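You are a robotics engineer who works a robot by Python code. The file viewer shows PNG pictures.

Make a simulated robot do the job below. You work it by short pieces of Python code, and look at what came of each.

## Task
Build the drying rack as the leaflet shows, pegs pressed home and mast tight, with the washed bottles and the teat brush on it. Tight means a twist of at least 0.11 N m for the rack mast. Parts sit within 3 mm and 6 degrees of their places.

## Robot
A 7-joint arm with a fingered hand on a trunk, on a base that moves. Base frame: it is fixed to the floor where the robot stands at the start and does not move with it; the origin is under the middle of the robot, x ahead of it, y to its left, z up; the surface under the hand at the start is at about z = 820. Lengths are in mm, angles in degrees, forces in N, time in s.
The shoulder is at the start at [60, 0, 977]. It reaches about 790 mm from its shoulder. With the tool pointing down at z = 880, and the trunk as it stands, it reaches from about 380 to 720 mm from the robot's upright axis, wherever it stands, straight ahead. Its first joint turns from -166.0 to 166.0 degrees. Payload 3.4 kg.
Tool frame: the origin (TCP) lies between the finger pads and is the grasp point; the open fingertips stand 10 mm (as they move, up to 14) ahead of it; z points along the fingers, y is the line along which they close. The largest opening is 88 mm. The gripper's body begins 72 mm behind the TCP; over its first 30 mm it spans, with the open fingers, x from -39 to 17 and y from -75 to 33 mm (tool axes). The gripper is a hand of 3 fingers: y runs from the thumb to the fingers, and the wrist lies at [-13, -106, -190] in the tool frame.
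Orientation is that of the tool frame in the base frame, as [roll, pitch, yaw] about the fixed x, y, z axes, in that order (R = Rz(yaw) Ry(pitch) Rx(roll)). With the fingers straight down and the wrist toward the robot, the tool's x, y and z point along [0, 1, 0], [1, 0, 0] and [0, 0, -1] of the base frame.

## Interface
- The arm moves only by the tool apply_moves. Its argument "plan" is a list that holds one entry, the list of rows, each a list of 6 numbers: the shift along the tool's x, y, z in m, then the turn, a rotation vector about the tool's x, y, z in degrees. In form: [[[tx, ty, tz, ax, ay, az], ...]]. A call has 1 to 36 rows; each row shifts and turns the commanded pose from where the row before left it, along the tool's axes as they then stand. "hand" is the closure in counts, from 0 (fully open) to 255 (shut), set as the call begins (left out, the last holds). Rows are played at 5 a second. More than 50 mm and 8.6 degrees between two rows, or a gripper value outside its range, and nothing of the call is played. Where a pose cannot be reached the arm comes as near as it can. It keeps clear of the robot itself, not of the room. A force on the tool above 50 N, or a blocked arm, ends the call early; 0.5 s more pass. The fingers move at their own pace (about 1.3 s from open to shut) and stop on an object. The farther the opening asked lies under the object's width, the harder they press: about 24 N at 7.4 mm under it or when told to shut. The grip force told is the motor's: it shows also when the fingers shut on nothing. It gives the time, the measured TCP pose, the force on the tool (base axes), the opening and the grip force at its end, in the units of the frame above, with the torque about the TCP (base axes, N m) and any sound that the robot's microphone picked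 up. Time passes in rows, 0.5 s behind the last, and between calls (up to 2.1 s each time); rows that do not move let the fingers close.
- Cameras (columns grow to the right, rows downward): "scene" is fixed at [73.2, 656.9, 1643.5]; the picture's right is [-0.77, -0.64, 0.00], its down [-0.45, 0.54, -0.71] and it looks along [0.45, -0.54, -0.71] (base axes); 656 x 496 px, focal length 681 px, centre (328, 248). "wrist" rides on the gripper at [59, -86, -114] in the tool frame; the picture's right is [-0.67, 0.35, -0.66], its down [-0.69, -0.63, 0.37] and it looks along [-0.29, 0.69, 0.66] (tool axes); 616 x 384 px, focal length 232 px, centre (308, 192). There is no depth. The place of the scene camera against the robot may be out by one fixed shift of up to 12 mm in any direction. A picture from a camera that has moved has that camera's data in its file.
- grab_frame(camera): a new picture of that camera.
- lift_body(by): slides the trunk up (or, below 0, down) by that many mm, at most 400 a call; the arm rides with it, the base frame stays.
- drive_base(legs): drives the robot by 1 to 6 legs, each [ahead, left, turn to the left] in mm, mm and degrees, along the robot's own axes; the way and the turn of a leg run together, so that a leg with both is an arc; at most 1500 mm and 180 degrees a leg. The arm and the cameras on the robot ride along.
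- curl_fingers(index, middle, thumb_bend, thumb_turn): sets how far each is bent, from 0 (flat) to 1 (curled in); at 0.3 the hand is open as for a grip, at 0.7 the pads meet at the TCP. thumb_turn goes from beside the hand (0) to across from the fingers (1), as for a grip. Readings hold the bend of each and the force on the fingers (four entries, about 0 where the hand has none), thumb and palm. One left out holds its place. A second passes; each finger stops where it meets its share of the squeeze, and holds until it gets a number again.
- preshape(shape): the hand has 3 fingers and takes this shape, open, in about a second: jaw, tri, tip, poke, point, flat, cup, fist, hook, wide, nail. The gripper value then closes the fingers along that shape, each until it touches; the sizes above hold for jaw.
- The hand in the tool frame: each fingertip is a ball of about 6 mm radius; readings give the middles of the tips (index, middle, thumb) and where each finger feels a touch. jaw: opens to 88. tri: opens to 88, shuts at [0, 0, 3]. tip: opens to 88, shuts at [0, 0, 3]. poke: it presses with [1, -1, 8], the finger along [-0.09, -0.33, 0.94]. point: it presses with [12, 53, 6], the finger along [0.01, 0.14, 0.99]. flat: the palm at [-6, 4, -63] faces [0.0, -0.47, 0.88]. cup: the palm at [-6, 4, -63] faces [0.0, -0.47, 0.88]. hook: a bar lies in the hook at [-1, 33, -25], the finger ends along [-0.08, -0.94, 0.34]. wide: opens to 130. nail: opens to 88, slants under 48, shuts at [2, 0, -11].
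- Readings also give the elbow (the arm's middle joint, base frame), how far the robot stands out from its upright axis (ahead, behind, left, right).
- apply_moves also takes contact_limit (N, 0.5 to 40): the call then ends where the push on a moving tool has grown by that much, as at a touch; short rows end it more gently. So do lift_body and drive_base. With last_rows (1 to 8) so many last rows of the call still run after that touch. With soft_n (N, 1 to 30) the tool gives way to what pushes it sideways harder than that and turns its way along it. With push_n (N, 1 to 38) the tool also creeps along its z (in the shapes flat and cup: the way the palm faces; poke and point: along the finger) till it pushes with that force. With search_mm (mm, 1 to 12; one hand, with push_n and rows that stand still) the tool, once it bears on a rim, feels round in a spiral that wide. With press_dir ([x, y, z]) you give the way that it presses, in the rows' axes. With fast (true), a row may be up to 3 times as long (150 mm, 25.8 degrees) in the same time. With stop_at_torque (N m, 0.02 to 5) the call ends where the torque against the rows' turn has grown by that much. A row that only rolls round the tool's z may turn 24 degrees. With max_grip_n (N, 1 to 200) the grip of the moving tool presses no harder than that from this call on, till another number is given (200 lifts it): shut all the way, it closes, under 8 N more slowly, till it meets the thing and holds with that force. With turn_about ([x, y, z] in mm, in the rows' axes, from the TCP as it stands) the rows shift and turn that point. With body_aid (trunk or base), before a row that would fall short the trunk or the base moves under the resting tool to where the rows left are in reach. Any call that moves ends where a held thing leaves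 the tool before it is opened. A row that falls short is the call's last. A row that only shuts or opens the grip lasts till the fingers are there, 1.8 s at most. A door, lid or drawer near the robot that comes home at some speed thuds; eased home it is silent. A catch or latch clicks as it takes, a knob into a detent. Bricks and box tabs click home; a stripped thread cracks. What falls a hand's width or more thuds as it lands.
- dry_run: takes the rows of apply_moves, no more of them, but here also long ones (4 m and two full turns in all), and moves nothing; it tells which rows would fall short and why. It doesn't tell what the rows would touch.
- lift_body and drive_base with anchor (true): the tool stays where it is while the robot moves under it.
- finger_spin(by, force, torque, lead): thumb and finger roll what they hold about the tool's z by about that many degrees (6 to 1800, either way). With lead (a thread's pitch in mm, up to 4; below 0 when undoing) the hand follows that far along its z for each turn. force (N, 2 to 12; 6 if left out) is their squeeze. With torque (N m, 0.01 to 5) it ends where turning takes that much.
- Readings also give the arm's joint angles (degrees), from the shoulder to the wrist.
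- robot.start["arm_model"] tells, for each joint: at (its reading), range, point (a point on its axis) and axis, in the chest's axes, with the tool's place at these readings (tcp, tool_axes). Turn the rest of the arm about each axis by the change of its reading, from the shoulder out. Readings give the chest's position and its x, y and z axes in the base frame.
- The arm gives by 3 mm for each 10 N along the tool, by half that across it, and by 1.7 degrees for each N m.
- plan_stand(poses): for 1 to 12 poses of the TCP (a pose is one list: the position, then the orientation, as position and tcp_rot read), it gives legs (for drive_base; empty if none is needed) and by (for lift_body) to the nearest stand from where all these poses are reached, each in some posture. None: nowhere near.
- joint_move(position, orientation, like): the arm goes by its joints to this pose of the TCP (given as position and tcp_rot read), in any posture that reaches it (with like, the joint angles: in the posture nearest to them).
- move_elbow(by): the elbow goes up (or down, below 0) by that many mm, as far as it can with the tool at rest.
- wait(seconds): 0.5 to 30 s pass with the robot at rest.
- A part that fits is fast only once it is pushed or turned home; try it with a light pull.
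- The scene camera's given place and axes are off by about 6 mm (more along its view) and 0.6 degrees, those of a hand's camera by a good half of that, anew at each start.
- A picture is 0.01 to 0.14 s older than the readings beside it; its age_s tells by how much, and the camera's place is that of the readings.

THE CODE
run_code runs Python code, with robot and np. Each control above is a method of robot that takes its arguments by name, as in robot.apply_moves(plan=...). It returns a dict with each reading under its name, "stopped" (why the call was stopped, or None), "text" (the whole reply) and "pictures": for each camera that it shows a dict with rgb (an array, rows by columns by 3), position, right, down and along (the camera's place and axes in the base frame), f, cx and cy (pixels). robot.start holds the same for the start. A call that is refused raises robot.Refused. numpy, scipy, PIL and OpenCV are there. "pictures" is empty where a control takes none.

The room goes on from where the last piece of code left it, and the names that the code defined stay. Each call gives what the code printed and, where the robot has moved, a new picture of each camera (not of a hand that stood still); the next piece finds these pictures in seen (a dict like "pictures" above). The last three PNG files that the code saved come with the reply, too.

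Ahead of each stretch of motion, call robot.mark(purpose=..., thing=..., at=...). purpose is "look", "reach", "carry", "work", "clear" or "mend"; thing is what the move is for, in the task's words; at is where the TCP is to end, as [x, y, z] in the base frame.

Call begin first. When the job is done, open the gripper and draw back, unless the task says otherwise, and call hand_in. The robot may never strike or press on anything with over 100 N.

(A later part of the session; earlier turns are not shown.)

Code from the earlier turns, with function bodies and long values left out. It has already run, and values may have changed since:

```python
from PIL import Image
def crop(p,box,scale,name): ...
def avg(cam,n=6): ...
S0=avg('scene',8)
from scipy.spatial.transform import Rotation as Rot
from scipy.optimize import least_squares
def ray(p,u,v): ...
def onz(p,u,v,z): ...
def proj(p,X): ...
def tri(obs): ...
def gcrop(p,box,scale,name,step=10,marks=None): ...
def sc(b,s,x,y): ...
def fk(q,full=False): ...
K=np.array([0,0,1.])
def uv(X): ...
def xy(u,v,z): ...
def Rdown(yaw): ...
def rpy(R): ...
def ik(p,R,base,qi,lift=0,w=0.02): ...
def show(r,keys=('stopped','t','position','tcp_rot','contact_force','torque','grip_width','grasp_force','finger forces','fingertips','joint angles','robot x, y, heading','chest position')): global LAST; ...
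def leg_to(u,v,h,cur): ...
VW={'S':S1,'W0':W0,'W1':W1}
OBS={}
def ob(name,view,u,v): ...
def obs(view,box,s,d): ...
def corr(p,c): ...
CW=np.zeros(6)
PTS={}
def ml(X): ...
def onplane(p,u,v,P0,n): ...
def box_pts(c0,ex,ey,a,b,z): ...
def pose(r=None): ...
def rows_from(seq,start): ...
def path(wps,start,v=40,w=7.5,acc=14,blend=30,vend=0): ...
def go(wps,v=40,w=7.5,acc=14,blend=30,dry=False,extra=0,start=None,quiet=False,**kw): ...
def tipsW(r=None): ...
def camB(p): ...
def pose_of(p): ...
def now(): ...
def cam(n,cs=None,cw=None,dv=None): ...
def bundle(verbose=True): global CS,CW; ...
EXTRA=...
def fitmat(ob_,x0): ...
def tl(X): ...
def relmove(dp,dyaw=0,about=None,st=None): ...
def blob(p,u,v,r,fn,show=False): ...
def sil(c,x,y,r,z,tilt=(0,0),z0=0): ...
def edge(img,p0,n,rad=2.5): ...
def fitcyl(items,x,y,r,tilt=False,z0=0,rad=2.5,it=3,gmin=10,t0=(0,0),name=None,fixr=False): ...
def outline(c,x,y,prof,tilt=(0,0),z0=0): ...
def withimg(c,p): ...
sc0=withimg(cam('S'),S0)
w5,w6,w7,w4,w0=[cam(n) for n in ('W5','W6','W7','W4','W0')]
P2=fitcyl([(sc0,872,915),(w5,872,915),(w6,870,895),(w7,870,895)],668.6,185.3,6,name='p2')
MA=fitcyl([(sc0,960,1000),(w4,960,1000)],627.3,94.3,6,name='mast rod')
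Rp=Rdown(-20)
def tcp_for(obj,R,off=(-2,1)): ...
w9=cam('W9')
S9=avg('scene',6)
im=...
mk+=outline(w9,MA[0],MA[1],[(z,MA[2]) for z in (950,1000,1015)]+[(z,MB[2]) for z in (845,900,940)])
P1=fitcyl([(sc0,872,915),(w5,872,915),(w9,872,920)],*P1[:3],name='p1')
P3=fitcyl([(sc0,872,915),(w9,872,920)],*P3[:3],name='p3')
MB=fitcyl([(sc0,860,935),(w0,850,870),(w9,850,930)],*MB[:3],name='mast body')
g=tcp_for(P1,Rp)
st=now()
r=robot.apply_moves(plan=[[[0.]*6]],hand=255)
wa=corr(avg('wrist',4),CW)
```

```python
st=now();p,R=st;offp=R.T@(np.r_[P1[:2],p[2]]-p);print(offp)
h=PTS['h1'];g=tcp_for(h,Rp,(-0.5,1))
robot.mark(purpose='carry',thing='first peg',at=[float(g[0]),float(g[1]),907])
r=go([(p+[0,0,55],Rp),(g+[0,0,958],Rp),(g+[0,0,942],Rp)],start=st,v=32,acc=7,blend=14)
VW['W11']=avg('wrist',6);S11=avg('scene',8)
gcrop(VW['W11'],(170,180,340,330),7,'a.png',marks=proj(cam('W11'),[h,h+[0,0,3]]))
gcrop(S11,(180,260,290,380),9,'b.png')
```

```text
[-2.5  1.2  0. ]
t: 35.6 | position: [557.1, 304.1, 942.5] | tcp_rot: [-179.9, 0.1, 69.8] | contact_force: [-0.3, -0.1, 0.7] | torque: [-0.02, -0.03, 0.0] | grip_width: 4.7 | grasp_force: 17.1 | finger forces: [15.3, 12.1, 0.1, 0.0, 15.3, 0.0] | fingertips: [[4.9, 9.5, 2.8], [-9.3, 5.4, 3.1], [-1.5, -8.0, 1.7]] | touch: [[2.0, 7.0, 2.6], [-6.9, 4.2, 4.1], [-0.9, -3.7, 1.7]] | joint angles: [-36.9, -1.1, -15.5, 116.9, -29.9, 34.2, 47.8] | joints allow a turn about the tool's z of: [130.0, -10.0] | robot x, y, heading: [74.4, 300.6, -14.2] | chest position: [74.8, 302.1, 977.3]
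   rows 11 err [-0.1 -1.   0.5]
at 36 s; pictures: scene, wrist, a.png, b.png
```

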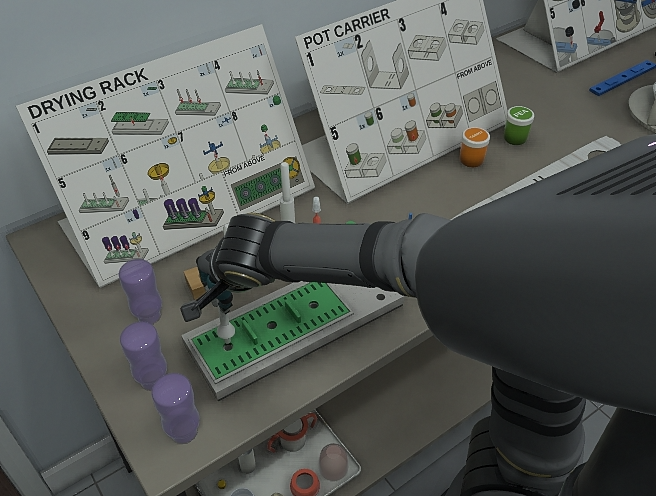

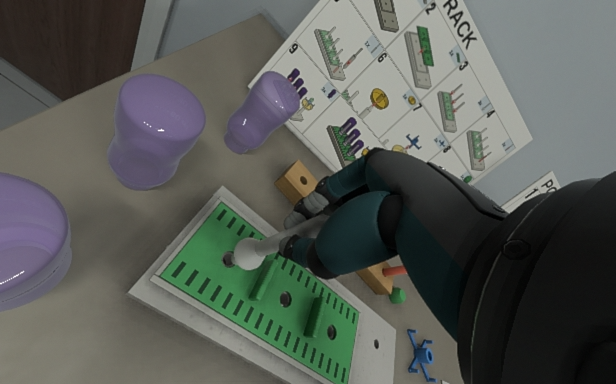

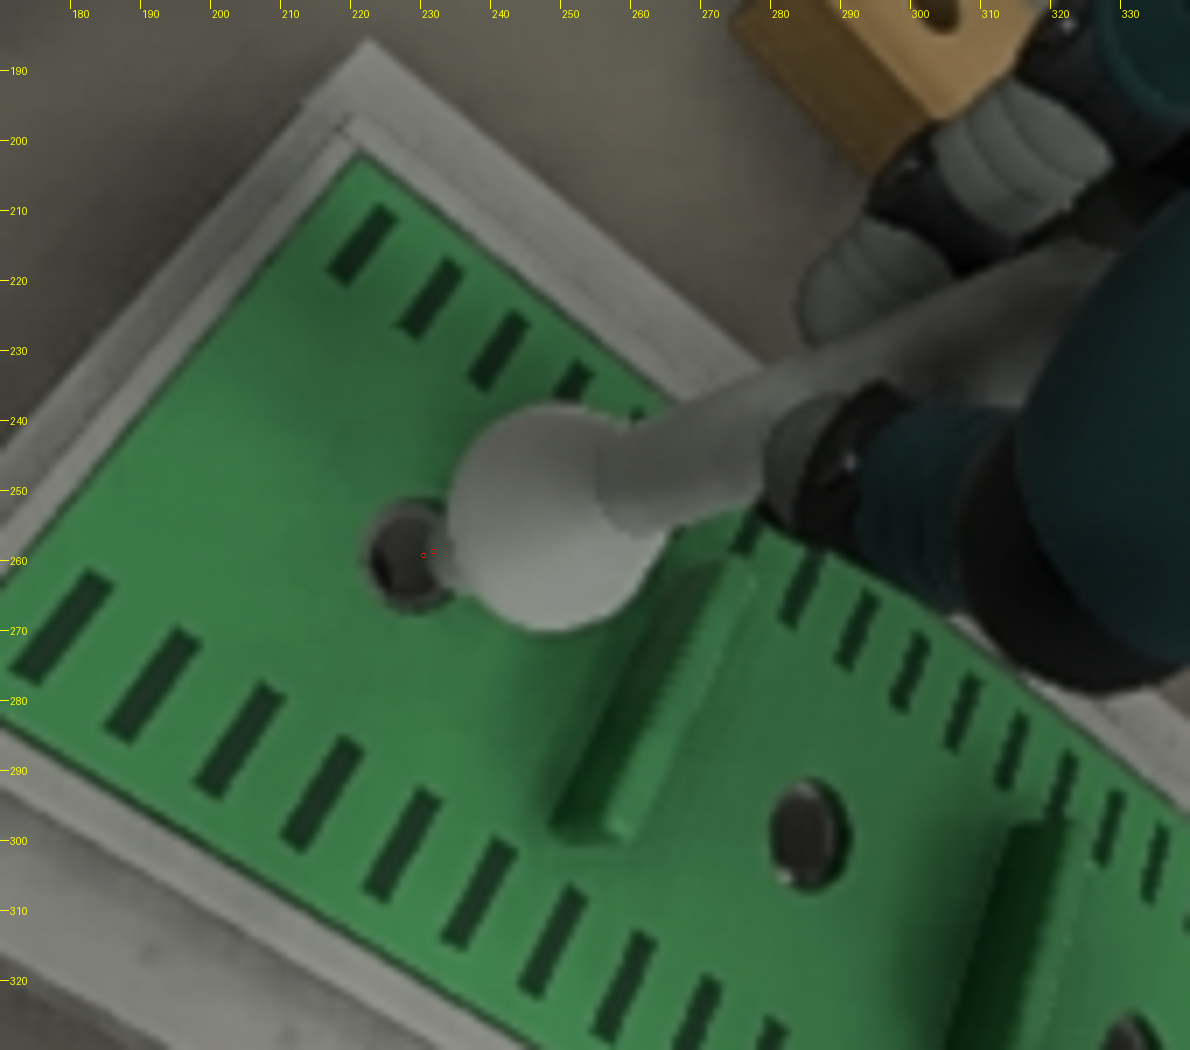

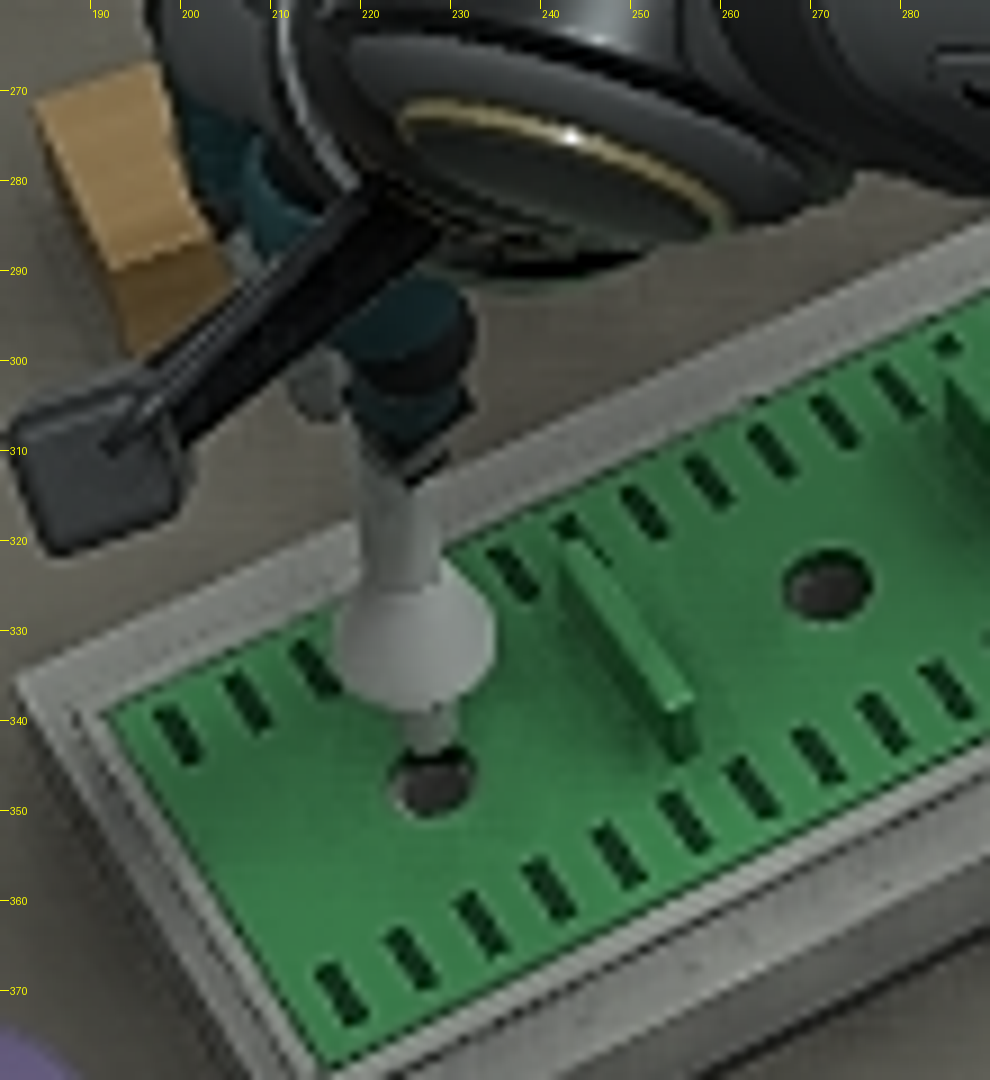

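```python
def ringpts(x,y,z,r,ang): return np.stack([x+r*np.cos(ang),y+r*np.sin(ang),z+0*ang],-1)
def fitring(c,x,y,z,r,span=(-180,180),rad=3,it=3,gmin=12,name='',fixr=False,ret=False):
    """span: degrees round the direction that faces the camera"""
    X=np.array([x,y,r],float);img=c['rgb'].astype(float);d=np.array(c['position'])[:2]-X[:2];a0=np.arctan2(d[1],d[0])
    sp=span if isinstance(span,list) else [span]
    ang=np.concatenate([a0+np.radians(np.arange(a,b+.1,6)) for a,b in sp])
    for k in range(it):
        A=proj(c,ringpts(X[0],X[1],z,X[2],ang));B=proj(c,ringpts(X[0],X[1],z,X[2],ang+0.02));E=[]
        for i in range(len(ang)):
            t=B[i]-A[i];t/=np.linalg.norm(t);n=np.array([-t[1],t[0]]);o,g=edge(img,A[i],n,rad if k==0 else min(rad,1.5))
            if g>gmin:E.append((ang[i],*(A[i]+o*n),*n))
        E=np.array(E)
        f=lambda v:np.r_[((proj(c,ringpts(v[0],v[1],z,v[2],E[:,0]))-E[:,1:3])*E[:,3:]).sum(1),(v[2]-r)*(50 if fixr else 0.05)]
        s=least_squares(f,X,loss='soft_l1',f_scale=0.3);X=s.x
    with np.printoptions(precision=2): print(name,X,'n',len(E),'rms %.2f'%np.sqrt(np.mean(s.fun**2)))
    return (X,E) if ret else X
obs('W11',(170,180),7,dict(tFL=(367,36)))
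ob('tNL','W11',128,295.5);ob('hm','W11',376.3,343.5)
w11=cam('W11');s11=withimg(cam('S'),S11);s9=withimg(cam('S'),S9)
for n in ('h1','h2','h3'):
    X=fitring(s9,*PTS[n][:2],847,7.5,name='S '+n);ob('M'+n,'S',*proj(s9,[X[0],X[1],847]))
    X=fitring(w11,*PTS[n][:2],847,7.5,span=(-110,110) if n=='h1' else (-180,180),name='W '+n,fixr=n=='h1');ob('M'+n,'W11',*proj(w11,[X[0],X[1],847]))
gcrop(VW['W11'],(110,275,160,315),12,'a.png',marks=[OBS['tNL']['W11']]);gcrop(VW['W11'],(355,325,400,365),12,'b.png',marks=[OBS['hm']['W11']])
w10=cam('W10')
for z in (846,): 
    fitring(w10,*P1[:2],z,12.5,span=(-100,100),name='block W10');fitring(w9,*P1[:2],z,12.5,span=(-100,100),name='block W9');fitring(sc0,*P1[:2],z,12.5,span=(-100,100),name='block S')
zc=846+now()[0][2]-905.6
fitring(w11,558,304,zc,12.5,span=(-100,100),name='held W');fitring(s11,558,304,zc,12.5,span=(-100,100),name='held S')
```

```text
S h1 [558.53 303.92   7.34] n 61 rms 0.43
W h1 [557.37 305.16   7.5 ] n 37 rms 0.37
S h2 [536.25 235.54   7.64] n 61 rms 0.17
W h2 [534.5  236.78   7.31] n 61 rms 0.51
S h3 [513.7  166.47   7.33] n 61 rms 0.37
W h3 [512.08 167.83   7.33] n 61 rms 0.11
block W10 [690.41 230.98  12.57] n 34 rms 0.32
block W9 [689.58 229.65  11.98] n 34 rms 0.19
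block S [690.9  229.46  11.55] n 34 rms 0.16
held W [555.66 305.59  12.97] n 34 rms 0.28
held S [557.51 303.72  13.23] n 34 rms 0.35
at 36 s; pictures: a.png, b.png
```

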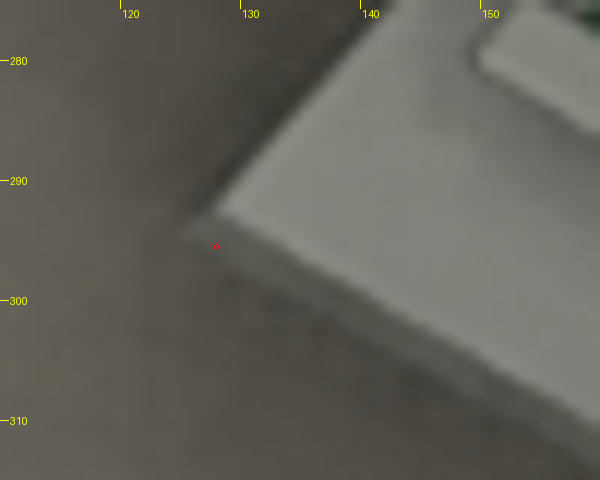

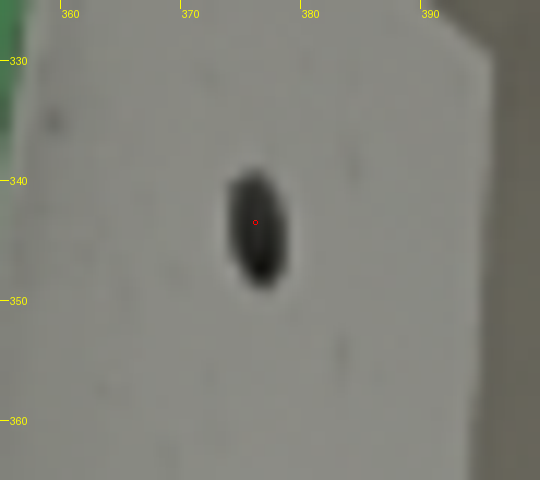

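```python
ob('tNL','W11',110+212/12,275+211/12);ob('hm','W11',376.4,344.1)
st=now();p=st[0]+[1.2,-0.1,0];print(st[0])
robot.mark(purpose='work',thing='first peg',at=[float(p[0]),float(p[1]),907])
r=go([(p-[0,0,8],Rp),(p-[0,0,38],Rp)],start=st,v=4,acc=3,blend=4,contact_limit=6)
print(now()[0])
```

```text
[557.3 304.3 942.8]
t: 37.8 | position: [559.0, 305.4, 922.1] | tcp_rot: [179.8, -0.3, 70.3] | contact_force: [-0.1, -0.1, 0.0] | torque: [-0.01, -0.01, -0.04] | grip_width: 2.1 | grasp_force: 22.9 | finger forces: [8.8, 15.0, 0.1, 0.0, 0.0, 0.1] | fingertips: [[3.5, -2.5, -0.7], [-7.6, 7.5, 4.2], [-3.4, 2.9, -2.3]] | touch: [[3.4, 11.0, -11.6], [-5.3, 11.3, -0.6], -] | joint angles: [-36.4, 0.7, -15.3, 119.2, -32.1, 29.9, 50.6] | joints allow a turn about the tool's z of: [140.0, -10.0] | robot x, y, heading: [74.4, 300.6, -14.2] | chest position: [74.8, 302.2, 977.2] | stopped in row 8: the force on the tool changed by as much as was asked; the commanded pose now lies on the row's line, as far along as the tool got
   rows 10 err [ 0.5  1.2 17.3]
[558.3 305.7 922.2]
at 38 s; pictures: scene, wrist
```

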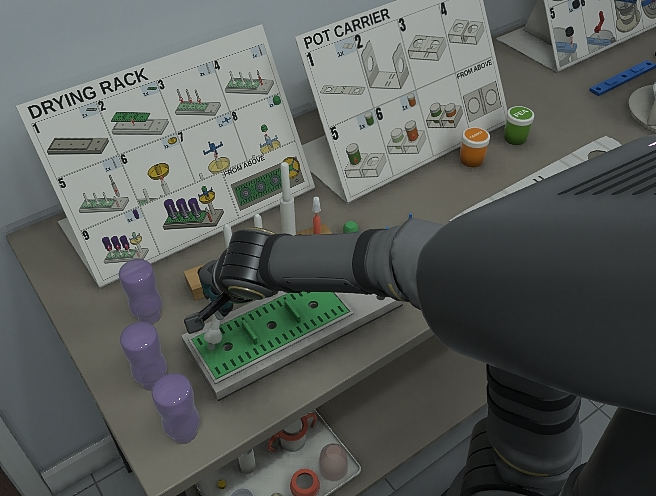

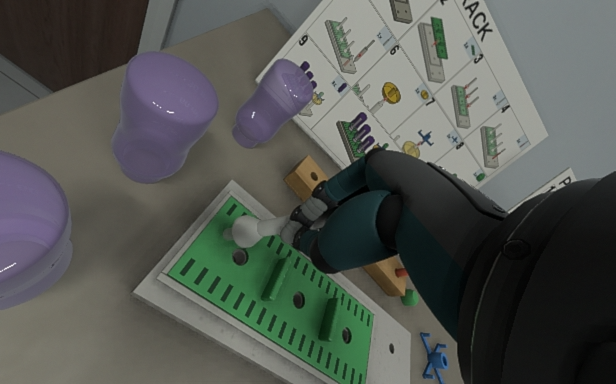

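```python
VW['W12']=avg('wrist',8);S12=avg('scene',10);w12=cam('W12');s12=withimg(cam('S'),S12)
gcrop(w12,(190,160,350,290),8,'a.png',marks=proj(w12,tipsW()))
gcrop(s12,(180,280,260,370),12,'b.png',marks=proj(s12,tipsW()))
print(LAST['text'])
```

```text
t: 37.8
position: [559.0, 305.4, 922.1]
tcp_rot: [179.8, -0.3, 70.3]
contact_force: [-0.1, -0.1, 0.0]
torque: [-0.01, -0.01, -0.04]
grip_width: 2.1
grasp_force: 22.9
shape: jaw
bend: [0.74, 0.68, 0.72, 1.0]
finger forces: [8.8, 15.0, 0.1, 0.0, 0.0, 0.1]
fingertips: [[3.5, -2.5, -0.7], [-7.6, 7.5, 4.2], [-3.4, 2.9, -2.3]]
touch: [[3.4, 11.0, -11.6], [-5.3, 11.3, -0.6], -]
joint angles: [-36.4, 0.7, -15.3, 119.2, -32.1, 29.9, 50.6]
elbow: [169.4, 290.5, 1239.3]
joints allow a turn about the tool's z of: [140.0, -10.0]
trunk travel left (down, up): [-450.0, 140.0]
robot x, y, heading: [74.4, 300.6, -14.2]
stands out: [509.0, 256.0, 264.0, 274.0]
chest position: [74.8, 302.2, 977.2]
chest axes: [[0.9695, -0.245, 0.0004], [0.245, 0.9695, -0.0007], [-0.0003, 0.0008, 1.0]]
stopped in row 8: the force on the tool changed by as much as was asked; the commanded pose now lies on the row's line, as far along as the tool got
at 38 s; pictures: a.png, b.png
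```

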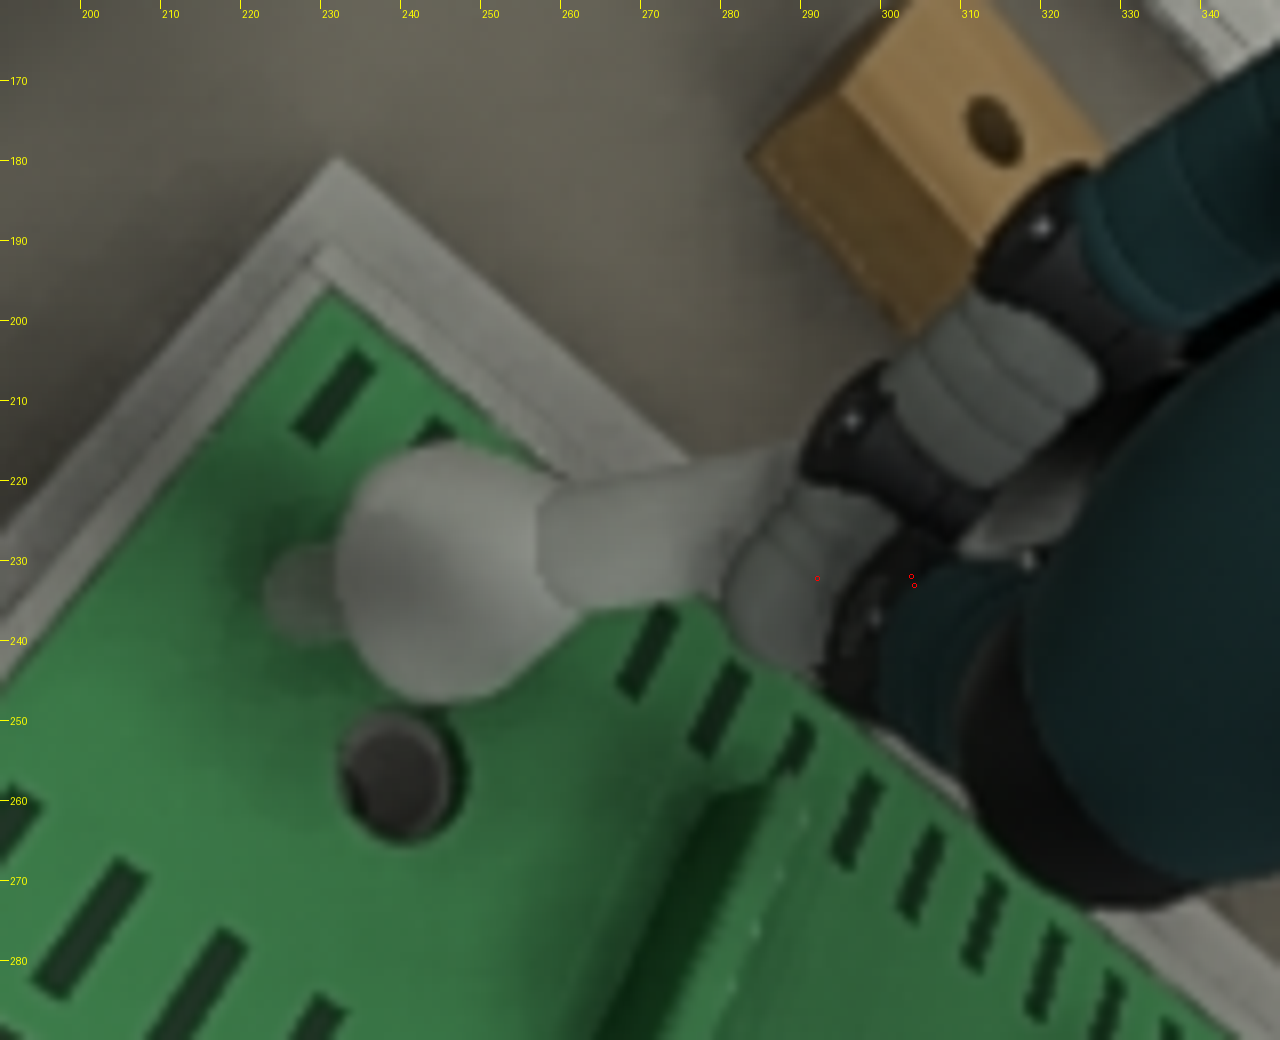

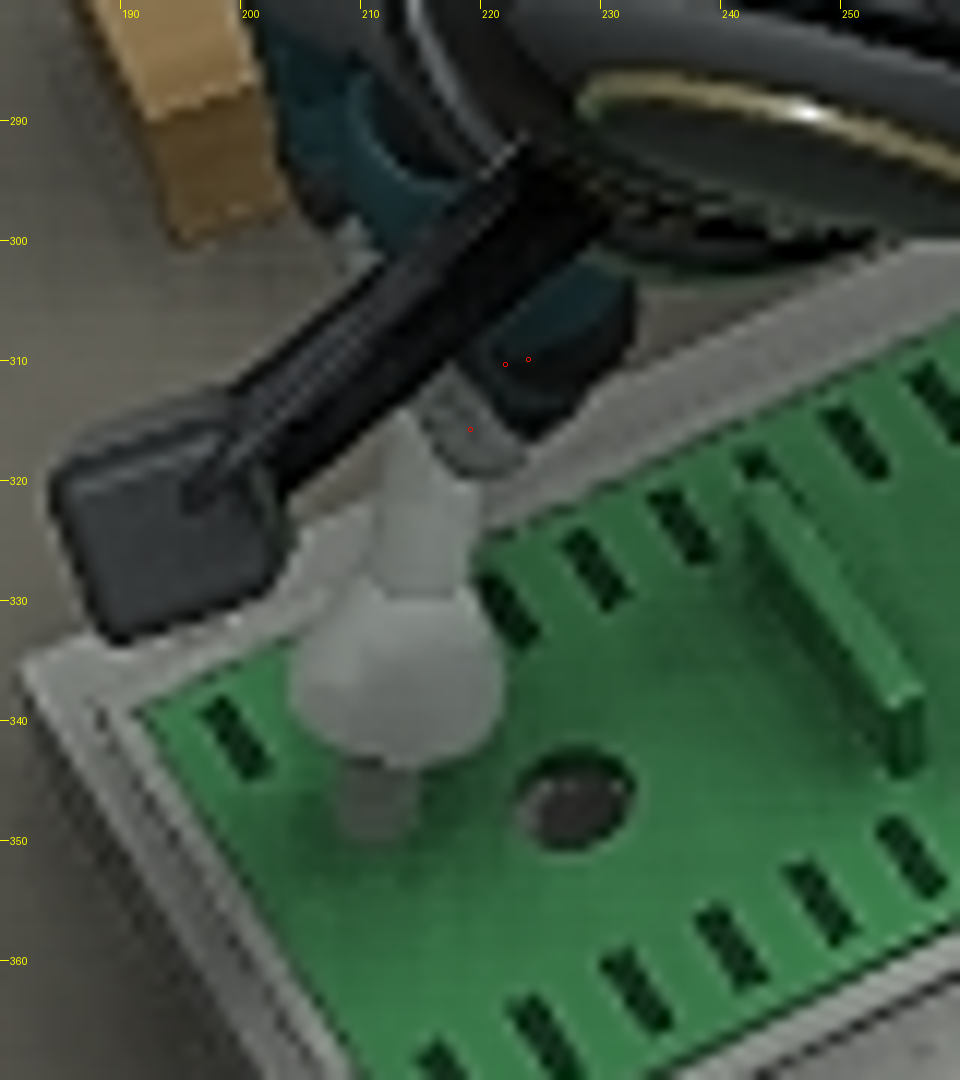

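```python
def sdf2(P,poly):
    poly=np.array(poly,float);A=poly[:-1];B=poly[1:];AB=B-A
    t=np.clip(((P[...,None,:]-A)*AB).sum(-1)/(AB**2).sum(-1),0,1);d=np.linalg.norm(P[...,None,:]-(A+t[...,None]*AB),axis=-1).min(-1)
    cond=((A[:,1]>P[...,None,1])!=(B[:,1]>P[...,None,1]))
    xi=A[:,0]+(P[...,None,1]-A[:,1])*AB[:,0]/np.where(AB[:,1]==0,1e-9,AB[:,1])
    ins=(cond&(P[...,None,0]<xi)).sum(-1)%2==1
    return np.where(ins,-d,d)
def rays(c,pts):
    o=np.array(c['position']);return o,np.array([ray(c,u,v)[1] for u,v in pts])
def silres(o,D,C,a,poly,span=90):
    t0=(C+a*np.mean(np.array(poly)[:,1])-o)@D.T;best=t0
    for w,n in((span,91),(2.5,21),(0.3,9)):
        T=best[:,None]+np.linspace(-w,w,n)[None];X=o+T[...,None]*D[:,None,:]-C
        s=X@a;rho=np.linalg.norm(X-s[...,None]*a,axis=-1);d=sdf2(np.stack([rho,s],-1),poly);i=d.argmin(1);best=T[np.arange(len(T)),i]
    return d.min(1)
def axis(tx,ty): a=np.array([np.tan(np.radians(tx)),np.tan(np.radians(ty)),1]);return a/np.linalg.norm(a)
def zp(box,s,pts): return [(box[0]+x/s,box[1]+y/s) for x,y in pts]
def pegpoly(L=20,rs=4.6,rc=12.3,hc=2.5,r2=6.8,h2=17): return [(0,-L),(rs-1,-L),(rs,-L+1),(rs,0),(rc,0),(rc,hc),(r2,h2),(6,h2),(6,80),(3,87),(0,87)]
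e12w=zp((190,160),8,[(265,595),(280,560),(310,545),(285,630),(315,645),(337,560),(350,500),(390,455),(440,440),(490,447),(540,468),(350,640),(385,685),(440,704),(490,695),(540,660),(575,625),(600,475),(690,463),(790,443),(600,611),(690,595)])
e12s=zp((180,280),12,[(335,800),(345,835),(378,850),(410,835),(420,795),(289,680),(305,630),(345,595),(310,730),(355,757),(410,767),(470,745),(503,690),(495,635),(475,595),(371,560),(380,480),(474,540),(480,490)])
e11w=zp((170,180),7,[(430,560),(440,585),(465,597),(447,510),(470,440),(510,412),(555,404),(600,412),(490,610),(550,632),(610,612),(645,572),(690,400),(760,367),(850,332),(950,290),(700,515),(750,497)])
e11s=zp((180,260),9,[(403,725),(458,722),(334,640),(345,680),(380,705),(450,702),(485,672),(496,630),(475,590),(350,595),(362,540),(441,540),(356,470)])
e10=zp((200,170),7,[(255,580),(275,510),(320,476),(370,468),(275,655),(350,696),(420,675),(455,625),(560,860),(585,775),(650,735),(710,752),(585,930),(650,958),(705,935)])
e9=zp((180,210),5,[(175,265),(195,212),(245,194),(195,320),(240,336),(285,315),(330,183),(400,155),(460,131),(340,266),(420,238),(490,212),(525,170)])
def f(x):
    poly=pegpoly(*x[10:16]);r=[]
    for c,e in((w12,e12w),(s12,e12s)): r.append(silres(*rays(c,e),x[:3],axis(*x[3:5]),poly))
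    for c,e in((w11,e11w),(s11,e11s)): r.append(silres(*rays(c,e),x[5:8],axis(*x[8:10]),poly))
    r.append(silres(*rays(w9,e9),np.r_[x[16:18],845],K,poly))
    r.append([(x[7]-882)/3,(x[8])/20,x[9]/20,(x[16]-690.2)/2,(x[17]-230)/2]);r.append((x[10:16]-[20,4.6,12.3,2.5,6.8,17])*0.1)
    return np.concatenate(r)
s=least_squares(f,[572,318,865,0,-15,557,304,882,0,0,20,4.6,12.3,2.5,6.8,17,690,230],diff_step=None,x_scale=1,loss='soft_l1',f_scale=0.5)
x=s.x;print(x,np.sqrt(np.mean(s.fun**2)));PEG=pegpoly(*x[10:16]);PL=x[10]
print(np.sqrt(np.diag(np.linalg.inv(s.jac.T@s.jac)))*0.4)
C=x[:3];a=axis(*x[3:5]);p,R=now()
print('stub end',C-a*PL,'in tool: collar',R.T@(C-p),'axis',np.round(R.T@a,2),'at s=60',R.T@(C+60*a-p),'top',R.T@(C+87*a-p))
```

```text
[567.2 320.9 875.2  -0.  -19.6 555.9 304.7 881.5   7.3  -8.   19.5   4.4  12.8   3.3   6.   18.2 690.7 229.8] 0.5397870831544632
[0.6 0.5 1.3 1.1 1.4 0.4 0.4 0.9 0.7 0.8 0.6 0.2 0.1 0.8 1.  1.9 0.3 0.3]
stub end [567.2 327.4 856.8] in tool: collar [17.1  3.2 47.1] axis [-0.3  0.1 -0.9] at s=60 [-1.6 10.  -9.5] top [-10.   13.1 -35. ]
at 38 s; pictures: none, as the robot has not moved
```

```python
obs('W12',(190,160),8,dict(tFL=(338,155)))
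for n in ('h1','h2','h3'):
    X=fitring(w12,*PTS[n][:2],847,7.4,span=(-110,110) if n=='h1' else (-180,180),name='W12 '+n,fixr=True);ob('M'+n,'W12',*proj(w12,[X[0],X[1],847]))
EXTRA.append(lambda P,cs,cw:np.array([P[n][2]-P['h2'][2]-3 for n in ('Mh1','Mh2','Mh3')])/0.3)
bundle(['h1','h2','h3','Mh1','Mh2','Mh3','hm','hb','tNL','tFL'])
w11,w12,w9=cam('W11'),cam('W12'),cam('W9');s11=withimg(cam('S'),S11);s12=withimg(cam('S'),S12);sc0=withimg(cam('S'),S0)
p12,R12=now();p11=np.array([557.3,304.3,942.8]);zm=PTS['Mh1'][2]
def perp(X,C,a): d=X-C;return d-a*(d@a)
def f(x,wm=1):
    poly=pegpoly(*x[10:16]);r=[]
    for c,e in((w12,e12w),(s12,e12s)): r.append(silres(*rays(c,e),x[:3],axis(*x[3:5]),poly))
    for c,e in((w11,e11w),(s11,e11s)): r.append(silres(*rays(c,e),x[5:8],axis(*x[8:10]),poly))
    r.append(silres(*rays(w9,e9),np.r_[x[16:18],845],K,poly))
    r.append([(x[7]-882)/1,(x[16]-690.2)/2,(x[17]-230)/2]);r.append((x[10:16]-[20,4.6,12.3,2.5,6.8,17])*0.1)
    r.append(perp(p12+R12@[-1,11.2,-6],x[:3],axis(*x[3:5]))/2);r.append(perp(p11+Rp@[-.5,1.5,3],x[5:8],axis(*x[8:10]))/1)
    r.append([wm*((x[:3]-axis(*x[3:5])*x[10])[2]-zm-0.8)])
    return np.concatenate(r)
for wm in (0,1):
    s=least_squares(f,[572,318,865,0,-15,557,304,882,0,0,20,4.6,12.3,2.5,6.8,17,690,230],args=(wm,))
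    x=s.x;print(x,np.sqrt(np.mean(s.fun**2)));PEG=pegpoly(*x[10:16]);PL=x[10]
    C=x[:3];a=axis(*x[3:5]);p,R=now()
    print('stub end',C-a*PL,'in tool: collar',R.T@(C-p),'axis',np.round(R.T@a*100),'at s=60',R.T@(C+60*a-p),'top',R.T@(C+87*a-p))
```

```text
W12 h1 [556.57 306.88   7.4 ] n 37 rms 0.53
W12 h2 [534.14 237.56   7.4 ] n 61 rms 0.22
W12 h3 [511.79 168.18   7.4 ] n 61 rms 0.15
CS [ 1.09  2.76 -8.05 -0.43 -0.3   0.3 ] CW [ 2.32 -1.83  0.4  -0.39  0.23  0.05] sd [2.96 3.09 2.77 0.14 0.15 0.11 1.1  0.84 0.93 0.11 0.11 0.09]
h1 [558.4 305.9 843.9] sd [0.9 1.1 1.5] {'S': (0.0, 0.0), 'W4': (0.1, -0.0)}
h2 [536.2 236.9 843.9] sd [0.9 1.  1.4] {'S': (0.1, 0.1), 'W4': (0.2, 0.0)}
h3 [513.8 168.4 843.9] sd [0.9 1.1 1.5] {'S': (0.0, 0.1), 'W4': (0.1, 0.1)}
hm [508.7  79.8 843.9] sd [0.7 1.  1.5] {'S': (-0.1, 0.2), 'W4': (0.1, 0.2), 'W11': (0.1, 0.1)}
hb [446.3  88.5 843.9] sd [0.9 1.1 1.5] {'S': (-0.0, -0.0), 'W4': (-0.0, 0.0)}
tFL [628.3 333.8 843.9] sd [0.8 0.8 1.5] {'S': (-0.2, -0.2), 'W4': (-0.1, -0.3), 'W11': (0.0, 0.2), 'W12': (-0.0, -0.1)}
tNL [517.7 369.1 843.9] sd [0.7 0.8 1.5] {'S': (-0.6, 0.1), 'W4': (-0.4, 0.0), 'W5': (-0.0, -0.3), 'W6': (0.1, -0.0), 'W7': (0.1, 0.1), 'W11': (0.3, 0.3)}
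Mh1 [558.6 305.4 846.9] sd [0.7 0.8 1.5] {'S': (0.2, 0.1), 'W11': (-0.6, -0.2), 'W12': (0.5, 0.1)}
Mh2 [536.1 236.6 847. ] sd [0.7 0.8 1.5] {'S': (0.5, 0.0), 'W11': (-0.1, -0.2), 'W12': (-0.1, 0.0)}
Mh3 [513.8 167.3 847. ] sd [0.7 0.9 1.5] {'S': (0.3, -0.0), 'W11': (0.1, -0.1), 'W12': (-0.3, -0.0)}
[568.9 320.9 874.8   0.2 -19.9 556.5 305.9 882.1   2.4  -2.9  20.4   4.1  12.5   4.8   4.2  20.5 692.  229.6] 0.4712071988800646
stub end [568.8 327.8 855.6] in tool: collar [17.7  4.8 47.5] axis [-31.  12. -94.] at s=60 [-1.2 12.  -9. ] top [ -9.7  15.2 -34.4]
[571.2 318.8 871.   -2.3 -16.5 556.9 305.4 882.    1.9  -2.3  23.3   4.   12.7   3.6   5.6  19.  692.1 229.5] 0.543294443167841
stub end [572.1 325.4 848.7] in tool: collar [16.5  7.6 51.3] axis [-28.   6. -96.] at s=60 [-0.1 11.3 -6.3] top [ -7.6  12.9 -32.1]
at 38 s; pictures: none, as the robot has not moved
```

```python
def go_about(pt,wps,start=None,v=30,w=7,acc=8,blend=10,dry=False,extra=0,**kw):
    """pt: a point held in the hand (base frame now); wps: [(where pt goes, R)]"""
    st=now() if start is None else start;loc=st[1].T@(np.array(pt)-st[0])
    seq=[(a-R@loc,R) for a,R in path(wps,(np.array(pt,float),st[1]),v,w,acc,blend)]
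    rows=rows_from(seq,st)+[[0.]*6]*extra
    if dry: print(len(rows),robot.dry_run(plan=[rows])['text']);return
    r=robot.apply_moves(plan=[rows],**kw);show(r);print('   rows',len(rows),'err',np.array(r['position'])-seq[-1][0]);return r
def align(a,b=K):
    c=np.cross(a,b);s=np.linalg.norm(c);return Rot.from_rotvec(c/max(s,1e-9)*np.arctan2(s,a@b)).as_matrix()
def Rz(d): return Rot.from_euler('z',d,degrees=True).as_matrix()
st=now();C=np.array([570,320,873.]);a=axis(-1,-18.2)
Rn=Rz(65)@align(a)@st[1];h=PTS['Mh1']
Cloc=st[1].T@(C-st[0]);aloc=st[1].T@a
wps=[(C+[0,0,7],st[1]),([h[0],h[1],879],Rn)]
go_about(C,wps,st,dry=True)
```

```text
14 every row is in reach
fingertips at the last pose, as now bent (base frame): [[549.0, 297.0, 929.0], [566.0, 296.0, 928.0], [557.0, 296.0, 932.0]]
at 38 s; pictures: scene, wrist
```

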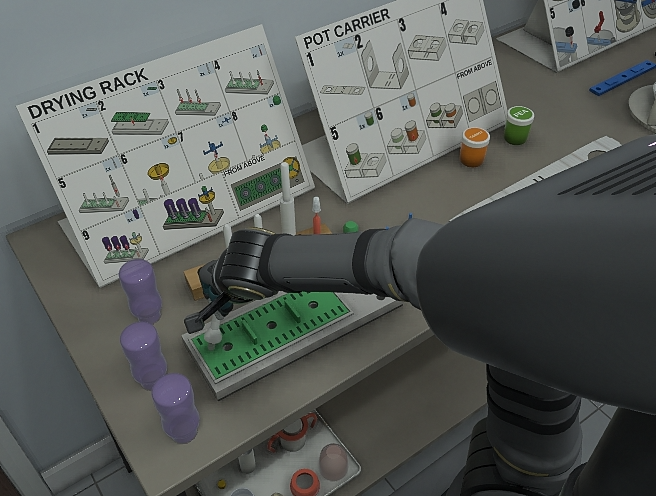

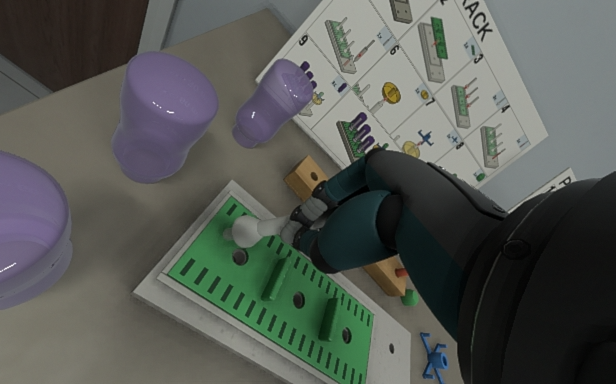

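```python
robot.mark(purpose='mend',thing='first peg',at=[557,296,930])
r=go_about(C,wps,st)
VW['W13']=avg('wrist',6);S13=avg('scene',8);w13=cam('W13');s13=withimg(cam('S'),S13)
gcrop(w13,(190,160,350,290),8,'a.png')
gcrop(s13,(195,280,275,370),12,'b.png')
```

```text
t: 41.0 | position: [554.4, 294.8, 930.3] | tcp_rot: [174.3, 17.1, 134.6] | contact_force: [-0.3, 0.7, 0.1] | torque: [0.02, 0.05, -0.02] | grip_width: 0.2 | grasp_force: 24.0 | finger forces: [0.1, 4.3, 0.0, 0.0, 0.0, 0.0] | fingertips: [[3.2, -4.4, -1.5], [-10.1, 0.9, 1.7], [-1.3, 8.2, -2.6]] | touch: [-, [-6.5, 15.8, -13.0], -] | joint angles: [-49.8, -2.6, -44.6, 123.6, 52.2, 29.8, -100.7] | joints allow a turn about the tool's z of: [30.0, -170.0] | robot x, y, heading: [74.4, 300.6, -14.2] | chest position: [74.8, 302.1, 977.3]
   rows 14 err [ 2.  -1.6 -0.1]
at 41 s; pictures: scene, wrist, a.png, b.png
```

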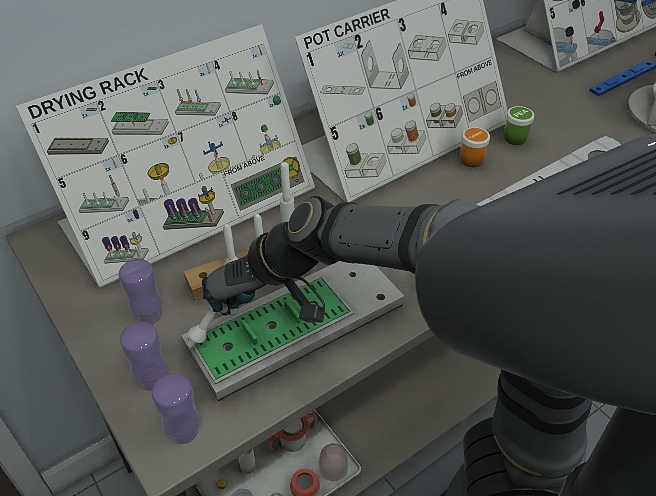

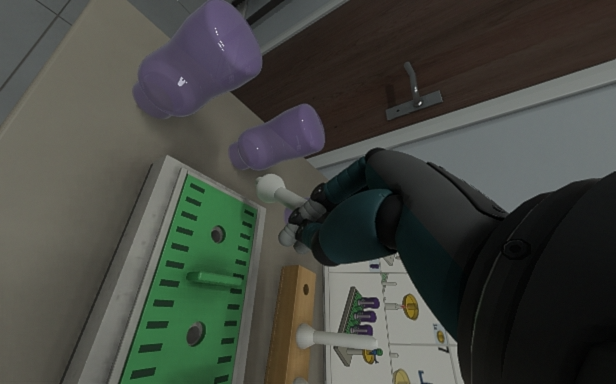

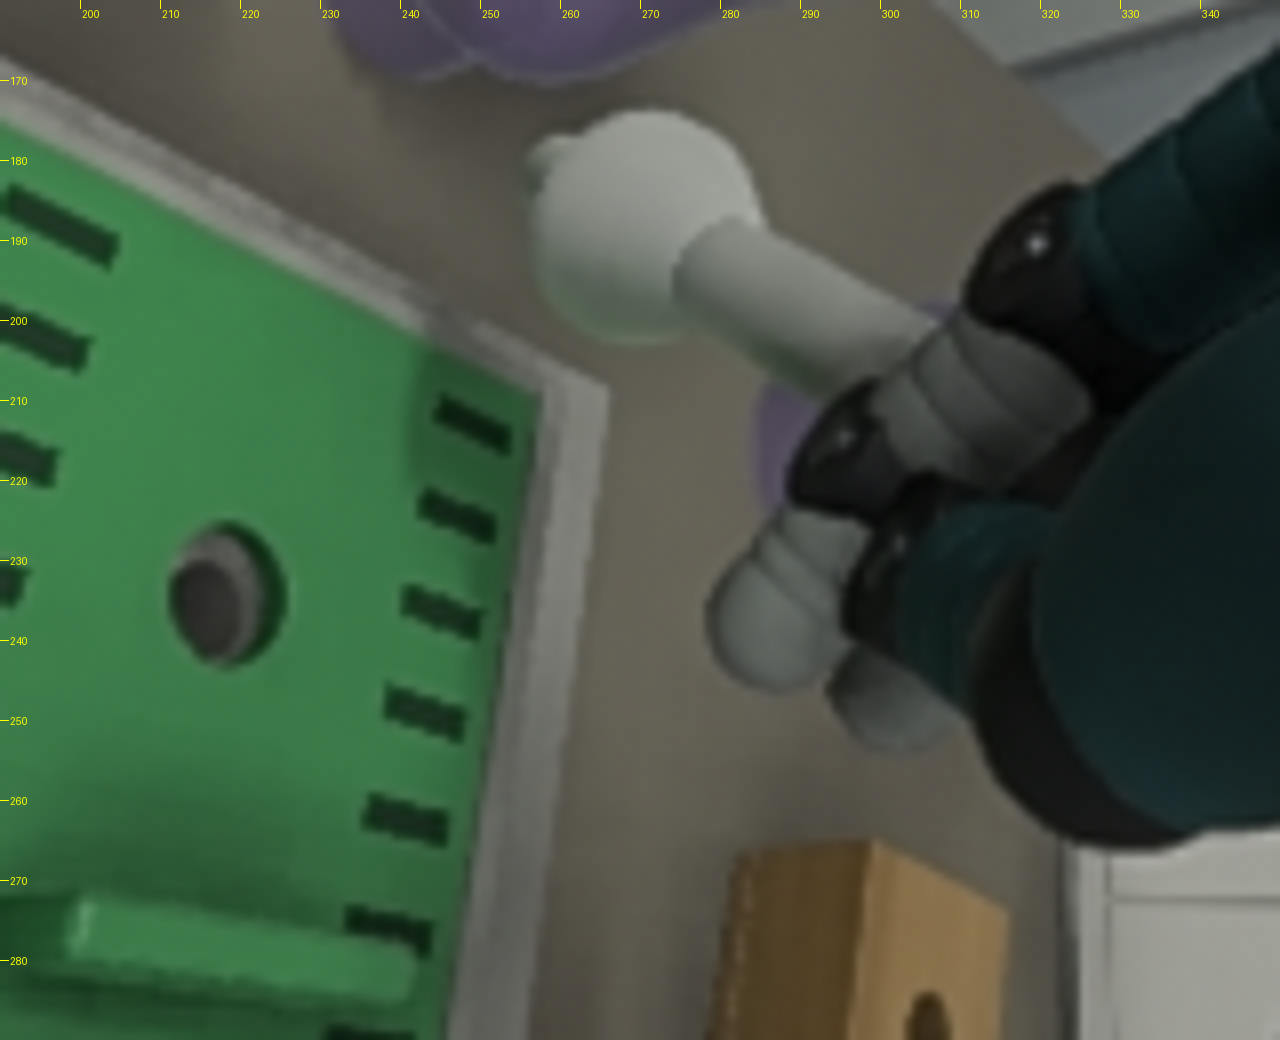

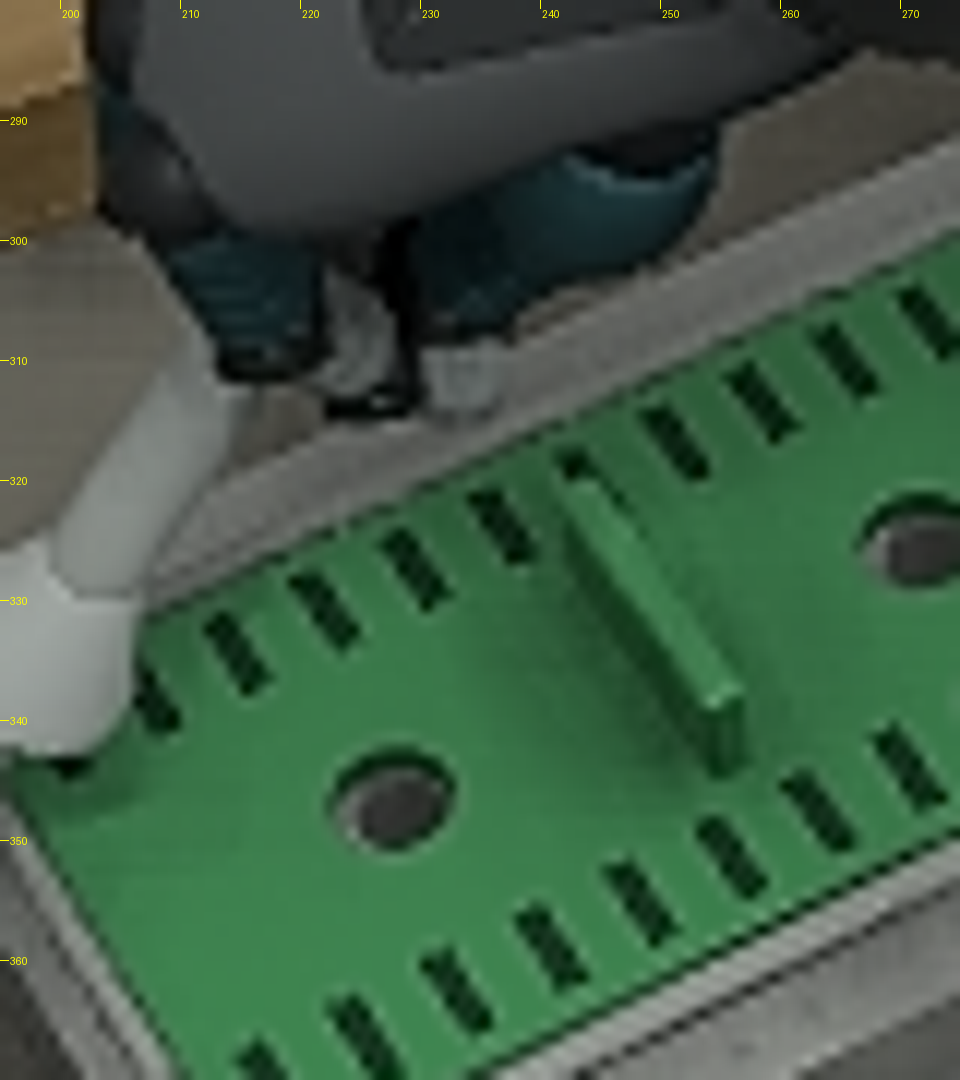

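```python
for n in ('h1','h2'):
    X=fitring(w13,*PTS['M'+n][:2],847,7.4,name='W13 '+n,fixr=True);ob('M'+n,'W13',*proj(w13,[X[0],X[1],847]))
obs('W13',(190,160),8,dict(tFL=(609,388)))
S13b=avg('scene',10);s13=withimg(cam('S'),S13b)
gcrop(s13,(175,270,255,360),13,'b.png',marks=proj(s13,tipsW()))
W13b=avg('wrist',8);print(np.abs(W13b['rgb'].astype(int)-VW['W13']['rgb']).max())
a_=W13b['rgb'].astype(float);a_=(255*(a_/255)**0.6).astype(np.uint8)
gcrop(dict(rgb=a_),(245,160,355,260),11,'a.png',marks=proj(w13,tipsW()))
```

```text
W13 h1 [560.88 306.45   7.4 ] n 61 rms 0.34
W13 h2 [538.84 236.47   7.4 ] n 61 rms 0.49
4
at 41 s; pictures: b.png, a.png
```

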